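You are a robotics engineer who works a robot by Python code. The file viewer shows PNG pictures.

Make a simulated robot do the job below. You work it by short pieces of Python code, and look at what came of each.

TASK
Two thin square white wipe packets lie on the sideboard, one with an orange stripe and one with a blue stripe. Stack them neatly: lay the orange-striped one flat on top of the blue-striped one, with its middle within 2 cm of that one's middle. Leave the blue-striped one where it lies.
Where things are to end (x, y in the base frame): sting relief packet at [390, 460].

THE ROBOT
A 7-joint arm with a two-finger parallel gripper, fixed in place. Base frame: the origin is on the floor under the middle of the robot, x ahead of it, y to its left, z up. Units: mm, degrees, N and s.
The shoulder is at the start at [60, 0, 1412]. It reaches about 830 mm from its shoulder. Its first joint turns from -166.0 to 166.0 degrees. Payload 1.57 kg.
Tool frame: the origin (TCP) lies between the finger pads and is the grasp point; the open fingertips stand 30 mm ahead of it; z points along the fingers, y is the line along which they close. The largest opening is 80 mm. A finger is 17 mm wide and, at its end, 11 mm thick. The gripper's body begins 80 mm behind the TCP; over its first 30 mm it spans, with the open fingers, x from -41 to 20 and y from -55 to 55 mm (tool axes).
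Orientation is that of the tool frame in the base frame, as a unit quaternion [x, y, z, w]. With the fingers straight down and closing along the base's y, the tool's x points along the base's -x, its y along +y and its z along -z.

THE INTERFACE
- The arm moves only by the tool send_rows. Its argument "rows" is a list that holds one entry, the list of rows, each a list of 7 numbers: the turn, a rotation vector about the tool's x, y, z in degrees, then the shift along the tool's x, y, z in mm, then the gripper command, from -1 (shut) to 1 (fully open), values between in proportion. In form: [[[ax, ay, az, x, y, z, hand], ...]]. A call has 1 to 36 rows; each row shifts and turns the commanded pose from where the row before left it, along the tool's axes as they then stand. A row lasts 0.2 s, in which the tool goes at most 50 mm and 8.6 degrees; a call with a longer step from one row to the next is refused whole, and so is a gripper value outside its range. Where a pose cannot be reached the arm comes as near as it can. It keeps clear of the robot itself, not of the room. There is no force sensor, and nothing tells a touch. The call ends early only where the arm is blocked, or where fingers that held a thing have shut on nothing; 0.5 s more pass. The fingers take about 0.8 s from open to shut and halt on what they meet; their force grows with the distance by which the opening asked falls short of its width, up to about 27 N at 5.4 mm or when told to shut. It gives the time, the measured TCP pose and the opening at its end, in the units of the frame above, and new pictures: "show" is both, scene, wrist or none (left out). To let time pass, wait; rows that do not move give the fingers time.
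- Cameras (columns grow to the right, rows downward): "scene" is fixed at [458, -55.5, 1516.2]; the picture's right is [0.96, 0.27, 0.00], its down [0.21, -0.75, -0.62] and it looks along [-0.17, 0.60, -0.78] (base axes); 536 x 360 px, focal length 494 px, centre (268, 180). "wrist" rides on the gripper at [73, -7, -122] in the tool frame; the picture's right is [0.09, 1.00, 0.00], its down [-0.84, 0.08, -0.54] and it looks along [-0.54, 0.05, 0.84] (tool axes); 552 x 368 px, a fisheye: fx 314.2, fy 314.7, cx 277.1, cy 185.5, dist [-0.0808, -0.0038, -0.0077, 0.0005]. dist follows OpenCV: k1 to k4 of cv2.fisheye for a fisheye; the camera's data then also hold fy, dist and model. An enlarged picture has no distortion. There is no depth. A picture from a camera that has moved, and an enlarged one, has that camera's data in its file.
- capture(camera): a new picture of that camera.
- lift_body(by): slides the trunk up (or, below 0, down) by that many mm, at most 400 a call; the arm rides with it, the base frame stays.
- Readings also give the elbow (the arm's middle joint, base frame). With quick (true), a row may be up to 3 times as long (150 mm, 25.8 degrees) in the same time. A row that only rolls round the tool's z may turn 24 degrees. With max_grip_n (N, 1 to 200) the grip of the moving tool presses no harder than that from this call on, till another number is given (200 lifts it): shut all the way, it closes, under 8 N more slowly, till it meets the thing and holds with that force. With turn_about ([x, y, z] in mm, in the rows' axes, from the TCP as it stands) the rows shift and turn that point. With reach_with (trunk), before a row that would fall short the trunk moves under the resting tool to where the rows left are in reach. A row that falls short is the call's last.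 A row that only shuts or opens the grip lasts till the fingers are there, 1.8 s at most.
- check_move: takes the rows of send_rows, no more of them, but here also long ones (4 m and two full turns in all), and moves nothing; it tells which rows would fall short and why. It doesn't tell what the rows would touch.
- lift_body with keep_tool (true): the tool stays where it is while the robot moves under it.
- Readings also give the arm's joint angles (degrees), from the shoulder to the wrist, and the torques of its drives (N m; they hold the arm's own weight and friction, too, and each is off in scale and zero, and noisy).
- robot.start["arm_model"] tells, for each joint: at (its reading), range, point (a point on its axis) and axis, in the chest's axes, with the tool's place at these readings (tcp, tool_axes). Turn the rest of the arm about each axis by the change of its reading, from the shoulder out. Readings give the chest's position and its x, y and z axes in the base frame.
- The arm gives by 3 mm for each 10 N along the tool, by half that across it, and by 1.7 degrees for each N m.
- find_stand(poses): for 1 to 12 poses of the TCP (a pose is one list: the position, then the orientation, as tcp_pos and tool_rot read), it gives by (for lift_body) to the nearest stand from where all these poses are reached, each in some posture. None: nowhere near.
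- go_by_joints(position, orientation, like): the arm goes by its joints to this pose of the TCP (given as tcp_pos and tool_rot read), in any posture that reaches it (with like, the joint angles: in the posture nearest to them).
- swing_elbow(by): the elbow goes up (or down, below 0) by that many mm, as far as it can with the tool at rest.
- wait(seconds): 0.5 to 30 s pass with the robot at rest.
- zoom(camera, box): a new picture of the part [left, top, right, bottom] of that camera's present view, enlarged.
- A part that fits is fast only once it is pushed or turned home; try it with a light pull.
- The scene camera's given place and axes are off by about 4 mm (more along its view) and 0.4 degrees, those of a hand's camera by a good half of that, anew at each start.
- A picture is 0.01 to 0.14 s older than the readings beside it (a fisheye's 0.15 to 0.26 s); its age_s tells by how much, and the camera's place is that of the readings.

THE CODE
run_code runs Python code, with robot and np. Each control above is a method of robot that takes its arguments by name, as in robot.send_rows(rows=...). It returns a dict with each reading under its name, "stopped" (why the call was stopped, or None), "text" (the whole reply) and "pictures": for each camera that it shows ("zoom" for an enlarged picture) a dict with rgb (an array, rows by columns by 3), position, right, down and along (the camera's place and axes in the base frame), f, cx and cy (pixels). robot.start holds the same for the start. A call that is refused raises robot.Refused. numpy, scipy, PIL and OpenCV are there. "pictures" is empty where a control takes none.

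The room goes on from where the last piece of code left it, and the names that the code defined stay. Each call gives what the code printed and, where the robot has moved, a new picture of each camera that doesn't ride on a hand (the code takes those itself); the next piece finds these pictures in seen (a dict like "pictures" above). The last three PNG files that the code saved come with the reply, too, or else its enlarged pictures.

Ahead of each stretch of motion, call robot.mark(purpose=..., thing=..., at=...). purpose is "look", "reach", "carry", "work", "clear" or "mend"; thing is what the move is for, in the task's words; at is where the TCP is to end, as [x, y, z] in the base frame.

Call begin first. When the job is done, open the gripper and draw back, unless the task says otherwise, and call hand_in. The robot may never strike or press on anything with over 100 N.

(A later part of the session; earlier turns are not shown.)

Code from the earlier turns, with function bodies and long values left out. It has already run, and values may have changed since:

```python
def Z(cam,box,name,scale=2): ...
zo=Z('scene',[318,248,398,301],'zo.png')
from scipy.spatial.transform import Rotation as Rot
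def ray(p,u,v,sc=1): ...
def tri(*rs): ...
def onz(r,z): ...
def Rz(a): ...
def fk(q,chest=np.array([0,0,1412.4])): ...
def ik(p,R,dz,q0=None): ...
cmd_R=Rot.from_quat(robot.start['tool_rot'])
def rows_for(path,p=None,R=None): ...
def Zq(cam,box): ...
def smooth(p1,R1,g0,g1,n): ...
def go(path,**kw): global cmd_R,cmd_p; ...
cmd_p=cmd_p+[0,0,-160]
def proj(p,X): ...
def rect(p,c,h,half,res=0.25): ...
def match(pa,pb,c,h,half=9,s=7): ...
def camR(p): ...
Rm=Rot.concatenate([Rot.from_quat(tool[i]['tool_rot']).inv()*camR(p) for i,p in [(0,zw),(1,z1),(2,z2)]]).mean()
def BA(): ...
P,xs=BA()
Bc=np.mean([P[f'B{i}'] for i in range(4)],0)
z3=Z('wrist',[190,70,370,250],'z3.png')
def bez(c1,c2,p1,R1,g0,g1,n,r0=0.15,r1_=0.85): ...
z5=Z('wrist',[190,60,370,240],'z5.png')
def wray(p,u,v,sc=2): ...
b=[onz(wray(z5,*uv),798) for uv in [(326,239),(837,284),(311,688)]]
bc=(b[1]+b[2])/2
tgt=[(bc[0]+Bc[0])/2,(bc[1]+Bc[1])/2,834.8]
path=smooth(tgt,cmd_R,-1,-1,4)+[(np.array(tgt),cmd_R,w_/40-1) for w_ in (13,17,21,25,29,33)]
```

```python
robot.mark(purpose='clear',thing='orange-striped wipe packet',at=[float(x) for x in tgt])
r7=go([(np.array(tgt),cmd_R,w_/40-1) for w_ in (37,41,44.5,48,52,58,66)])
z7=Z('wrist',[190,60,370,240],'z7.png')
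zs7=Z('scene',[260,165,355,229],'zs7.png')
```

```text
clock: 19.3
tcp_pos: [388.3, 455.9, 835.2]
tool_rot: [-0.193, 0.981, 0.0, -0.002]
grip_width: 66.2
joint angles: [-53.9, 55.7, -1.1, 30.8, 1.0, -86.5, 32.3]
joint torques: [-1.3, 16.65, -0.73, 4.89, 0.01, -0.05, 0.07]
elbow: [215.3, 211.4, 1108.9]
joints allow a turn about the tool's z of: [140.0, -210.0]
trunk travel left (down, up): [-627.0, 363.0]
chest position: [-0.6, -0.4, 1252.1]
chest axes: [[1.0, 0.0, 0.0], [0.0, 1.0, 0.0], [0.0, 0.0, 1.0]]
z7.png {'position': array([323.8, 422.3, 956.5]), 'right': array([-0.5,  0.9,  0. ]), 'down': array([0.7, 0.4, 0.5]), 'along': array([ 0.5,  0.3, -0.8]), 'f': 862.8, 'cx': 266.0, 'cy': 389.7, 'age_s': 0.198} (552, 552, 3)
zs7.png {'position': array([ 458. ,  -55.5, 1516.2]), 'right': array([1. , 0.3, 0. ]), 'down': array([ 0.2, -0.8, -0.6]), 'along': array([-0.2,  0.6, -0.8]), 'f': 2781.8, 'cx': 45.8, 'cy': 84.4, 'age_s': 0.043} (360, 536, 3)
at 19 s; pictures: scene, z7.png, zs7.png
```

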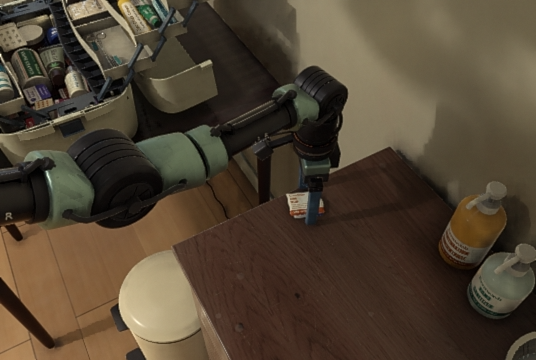

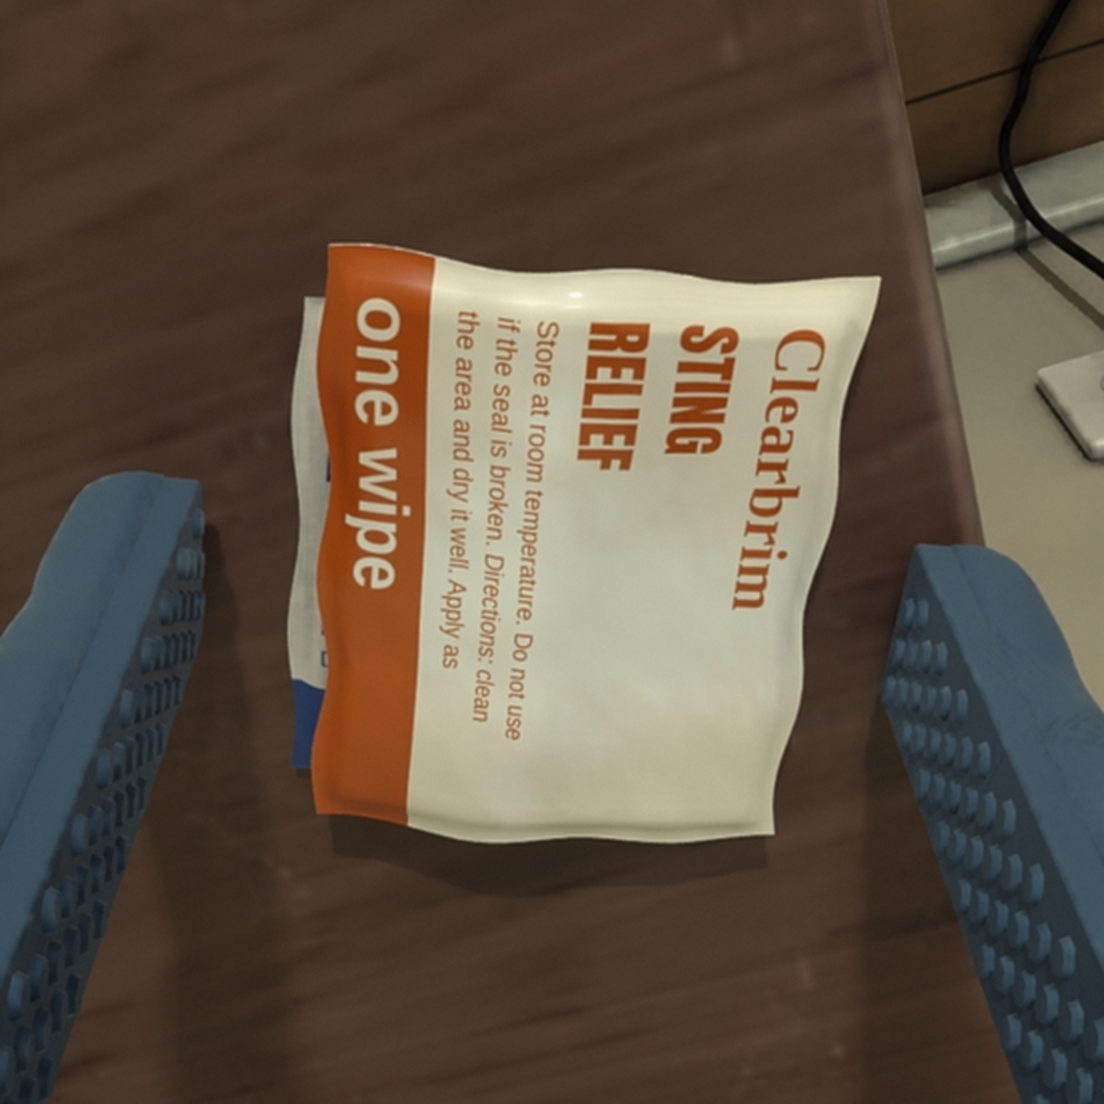

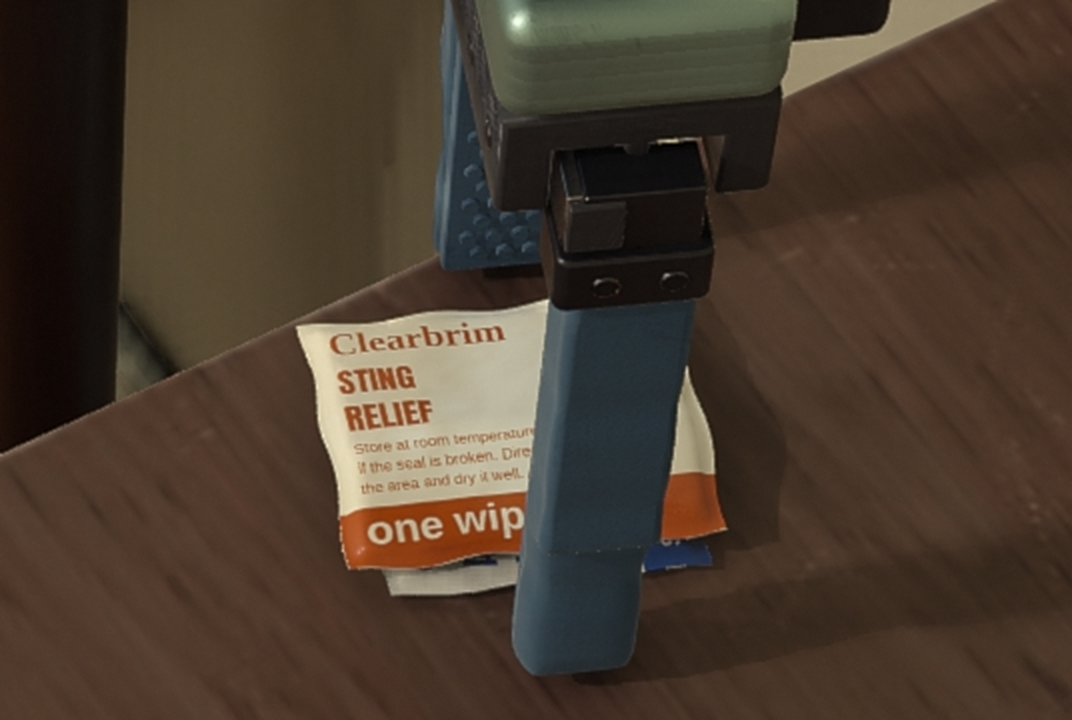

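```python
def corr(p,kind):
    q=dict(p)
    if kind=='s': o=p['position']+xs[6:9]; R=Rot.from_rotvec(xs[9:12],degrees=True)*camR(p)
    else:
        Rt=camR(p)*Rm.inv(); o=p['position']+Rt.apply(xs[:3]); R=Rt*Rot.from_rotvec(xs[3:6],degrees=True)*Rm
    M=R.as_matrix(); q.update(position=o,right=M[:,0],down=M[:,1],along=M[:,2]); return q
def heights(W,S,uvs,h):
    for uv in uvs:
        c=onz(ray(W,*uv,2),h); m=match(W,S,c,h,half=4,s=5)
        if m: X,e=tri(ray(W,*uv,2),ray(S,*m[1])); print(uv,round(m[0],2),X,round(e[0],2))
W,S=corr(z7,'w'),corr(zs7,'s')
for n,a,b_ in [('O0',(881,276),(296,325)),('O3',(329,243),(346,568)),('O2',(316,812),(727,530)),('B0',(304,297),(391,595)),('B3',(292,768),(712,565))]: print(n,tri(ray(W,*a,2),ray(S,*b_,2)))
heights(W,S,[(385,350),(470,360),(540,360),(615,360),(705,360),(795,360),(375,530),(490,530),(605,450),(765,540),(450,150),(700,950)],803)
print('before'); heights(corr(z3,'w'),corr(zo,'s'),[(362,290),(455,295),(530,295),(600,300),(690,300),(780,310),(350,470),(480,470),(590,390),(750,490)],800)
```

```text
O0 (array([349.5, 468.4, 799.6]), [0.2736292649728423, 0.27362926497271756])
O3 (array([368.8, 423.6, 801.9]), [0.4334092160137463, 0.43340921601362825])
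O2 (array([423.7, 446.4, 801.9]), [0.4902058019215524, 0.49020580192138374])
B0 (array([375.9, 423.8, 797. ]), [0.269633838358255, 0.26963383835836074])
B3 (array([422.6, 442.6, 797.4]), [0.5911756571624515, 0.5911756571627939])
(385, 350) 0.84 [374.7 431.9 803.7] 0.28
(470, 360) 0.82 [374.7 440.7 801.6] 2.16
(540, 360) 0.92 [368.6 444.1 805.3] 0.33
(615, 360) 0.92 [365.5 450.  804.9] 0.47
(705, 360) 0.91 [362.3 457.4 803.6] 0.35
(795, 360) 0.88 [358.9 464.9 801.8] 0.47
(375, 530) 0.78 [390.9 438.3 803.3] 0.41
(490, 530) 0.84 [385.3 447.6 804.5] 0.49
(605, 450) 0.91 [373.3 453.2 804.9] 0.43
(765, 540) 0.81 [375.1 471.7 802.2] 0.5
(450, 150) 0.88 [358.4 429.9 795.6] 0.4
(700, 950) 0.93 [425.3 494.8 795. ] 0.53
before
(362, 290) 0.94 [475.1 326.6 800.4] 0.49
(455, 295) 0.89 [475.4 334.7 800.4] 0.49
(530, 295) 0.91 [475.  341.2 801.2] 0.51
(600, 300) 0.97 [475.6 347.4 800.6] 0.56
(690, 300) 0.97 [475.4 355.2 800.6] 0.56
(780, 310) 0.92 [476.4 363.3 800.2] 0.66
(350, 470) 0.9 [492.3 324.9 800.3] 0.49
(480, 470) 0.94 [492.  337.  800.5] 0.56
(590, 390) 0.98 [484.1 346.9 800.3] 0.66
(750, 490) 0.61 [493.8 362.2 800. ] 0.65
at 19 s; pictures: none, as the robot has not moved
```

```python
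end=[float(tgt[0]),float(tgt[1]),950.]
path=smooth(end,cmd_R,0.7,1,6)
print(robot.check_move(rows=[rows_for(path)])['text'])
robot.mark(purpose='clear',thing='stacked wipe packets',at=end)
r8=go(path)
z8=Z('wrist',[222,55,332,165],'z8.png')
zs8=Z('scene',[270,180,345,230],'zs8.png')
```

```text
every row is in reach
clock: 21.0
tcp_pos: [388.1, 455.7, 950.4]
tool_rot: [-0.192, 0.981, 0.004, 0.002]
grip_width: 80.1
joint angles: [-53.7, 56.1, -1.2, 52.1, 1.1, -107.8, 32.5]
joint torques: [-1.24, 17.35, -0.71, 4.65, 0.02, 0.03, 0.04]
elbow: [215.1, 213.5, 1109.2]
joints allow a turn about the tool's z of: [150.0, -220.0]
trunk travel left (down, up): [-627.0, 363.0]
chest position: [-0.6, -0.4, 1252.1]
chest axes: [[1.0, 0.0, 0.0], [0.0, 1.0, 0.0], [0.0, 0.0, 1.0]]
z8.png {'position': array([ 323.2,  422.3, 1071. ]), 'right': array([-0.5,  0.9,  0. ]), 'down': array([0.7, 0.4, 0.5]), 'along': array([ 0.5,  0.3, -0.8]), 'f': 1419.7, 'cx': 276.1, 'cy': 644.6, 'age_s': 0.187} (552, 552, 3)
zs8.png {'position': array([ 458. ,  -55.5, 1516.2]), 'right': array([1. , 0.3, 0. ]), 'down': array([ 0.2, -0.8, -0.6]), 'along': array([-0.2,  0.6, -0.8]), 'f': 3534.4, 'cx': -14.3, 'cy': 1.3, 'age_s': 0.033} (360, 536, 3)
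at 21 s; pictures: scene, z8.png, zs8.png
```

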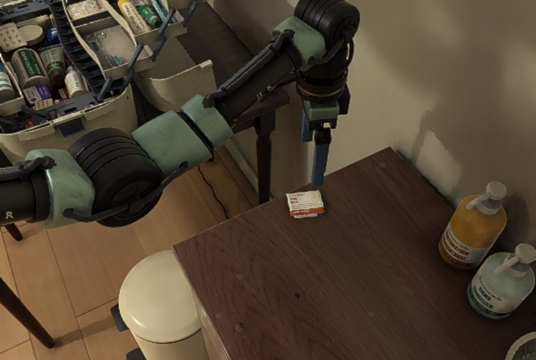

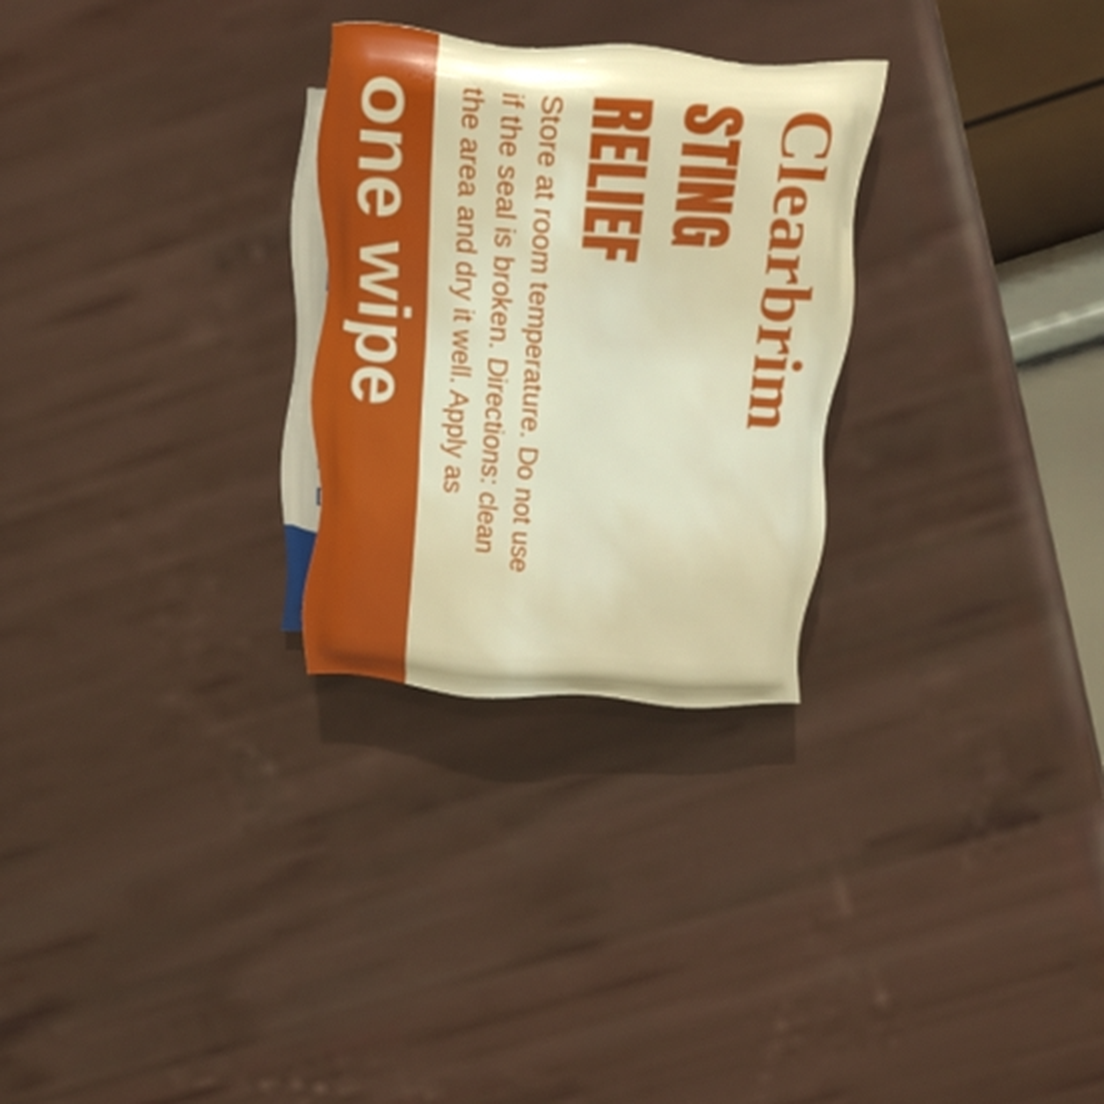

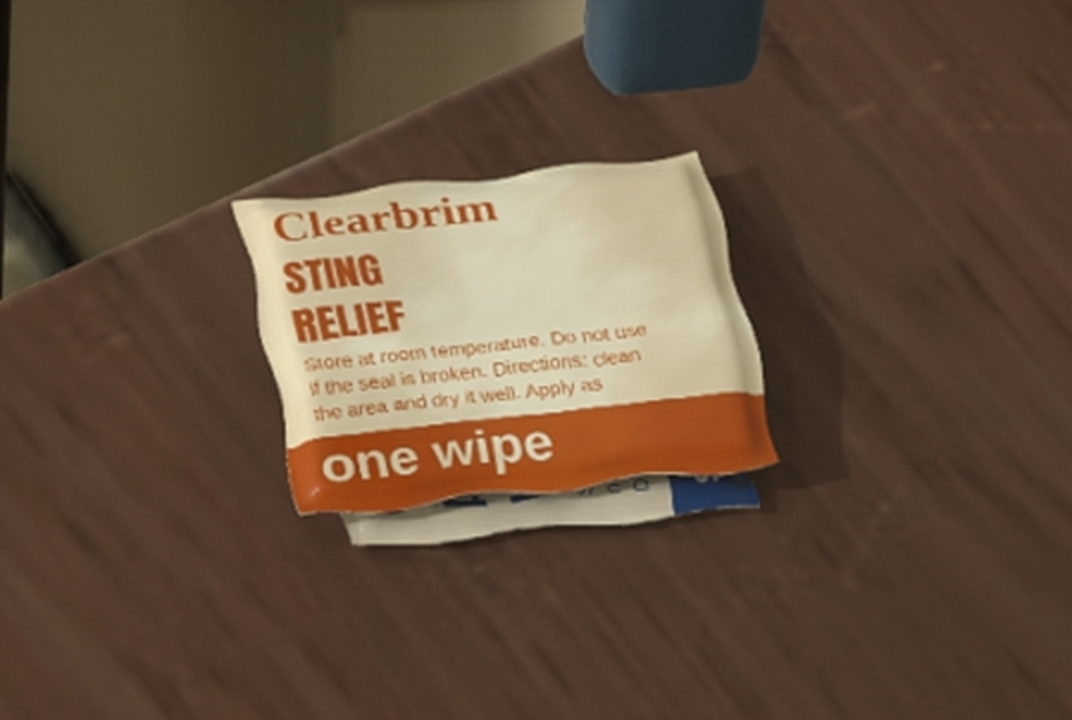

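Request:
hand_in()

```text
Handed in.
```

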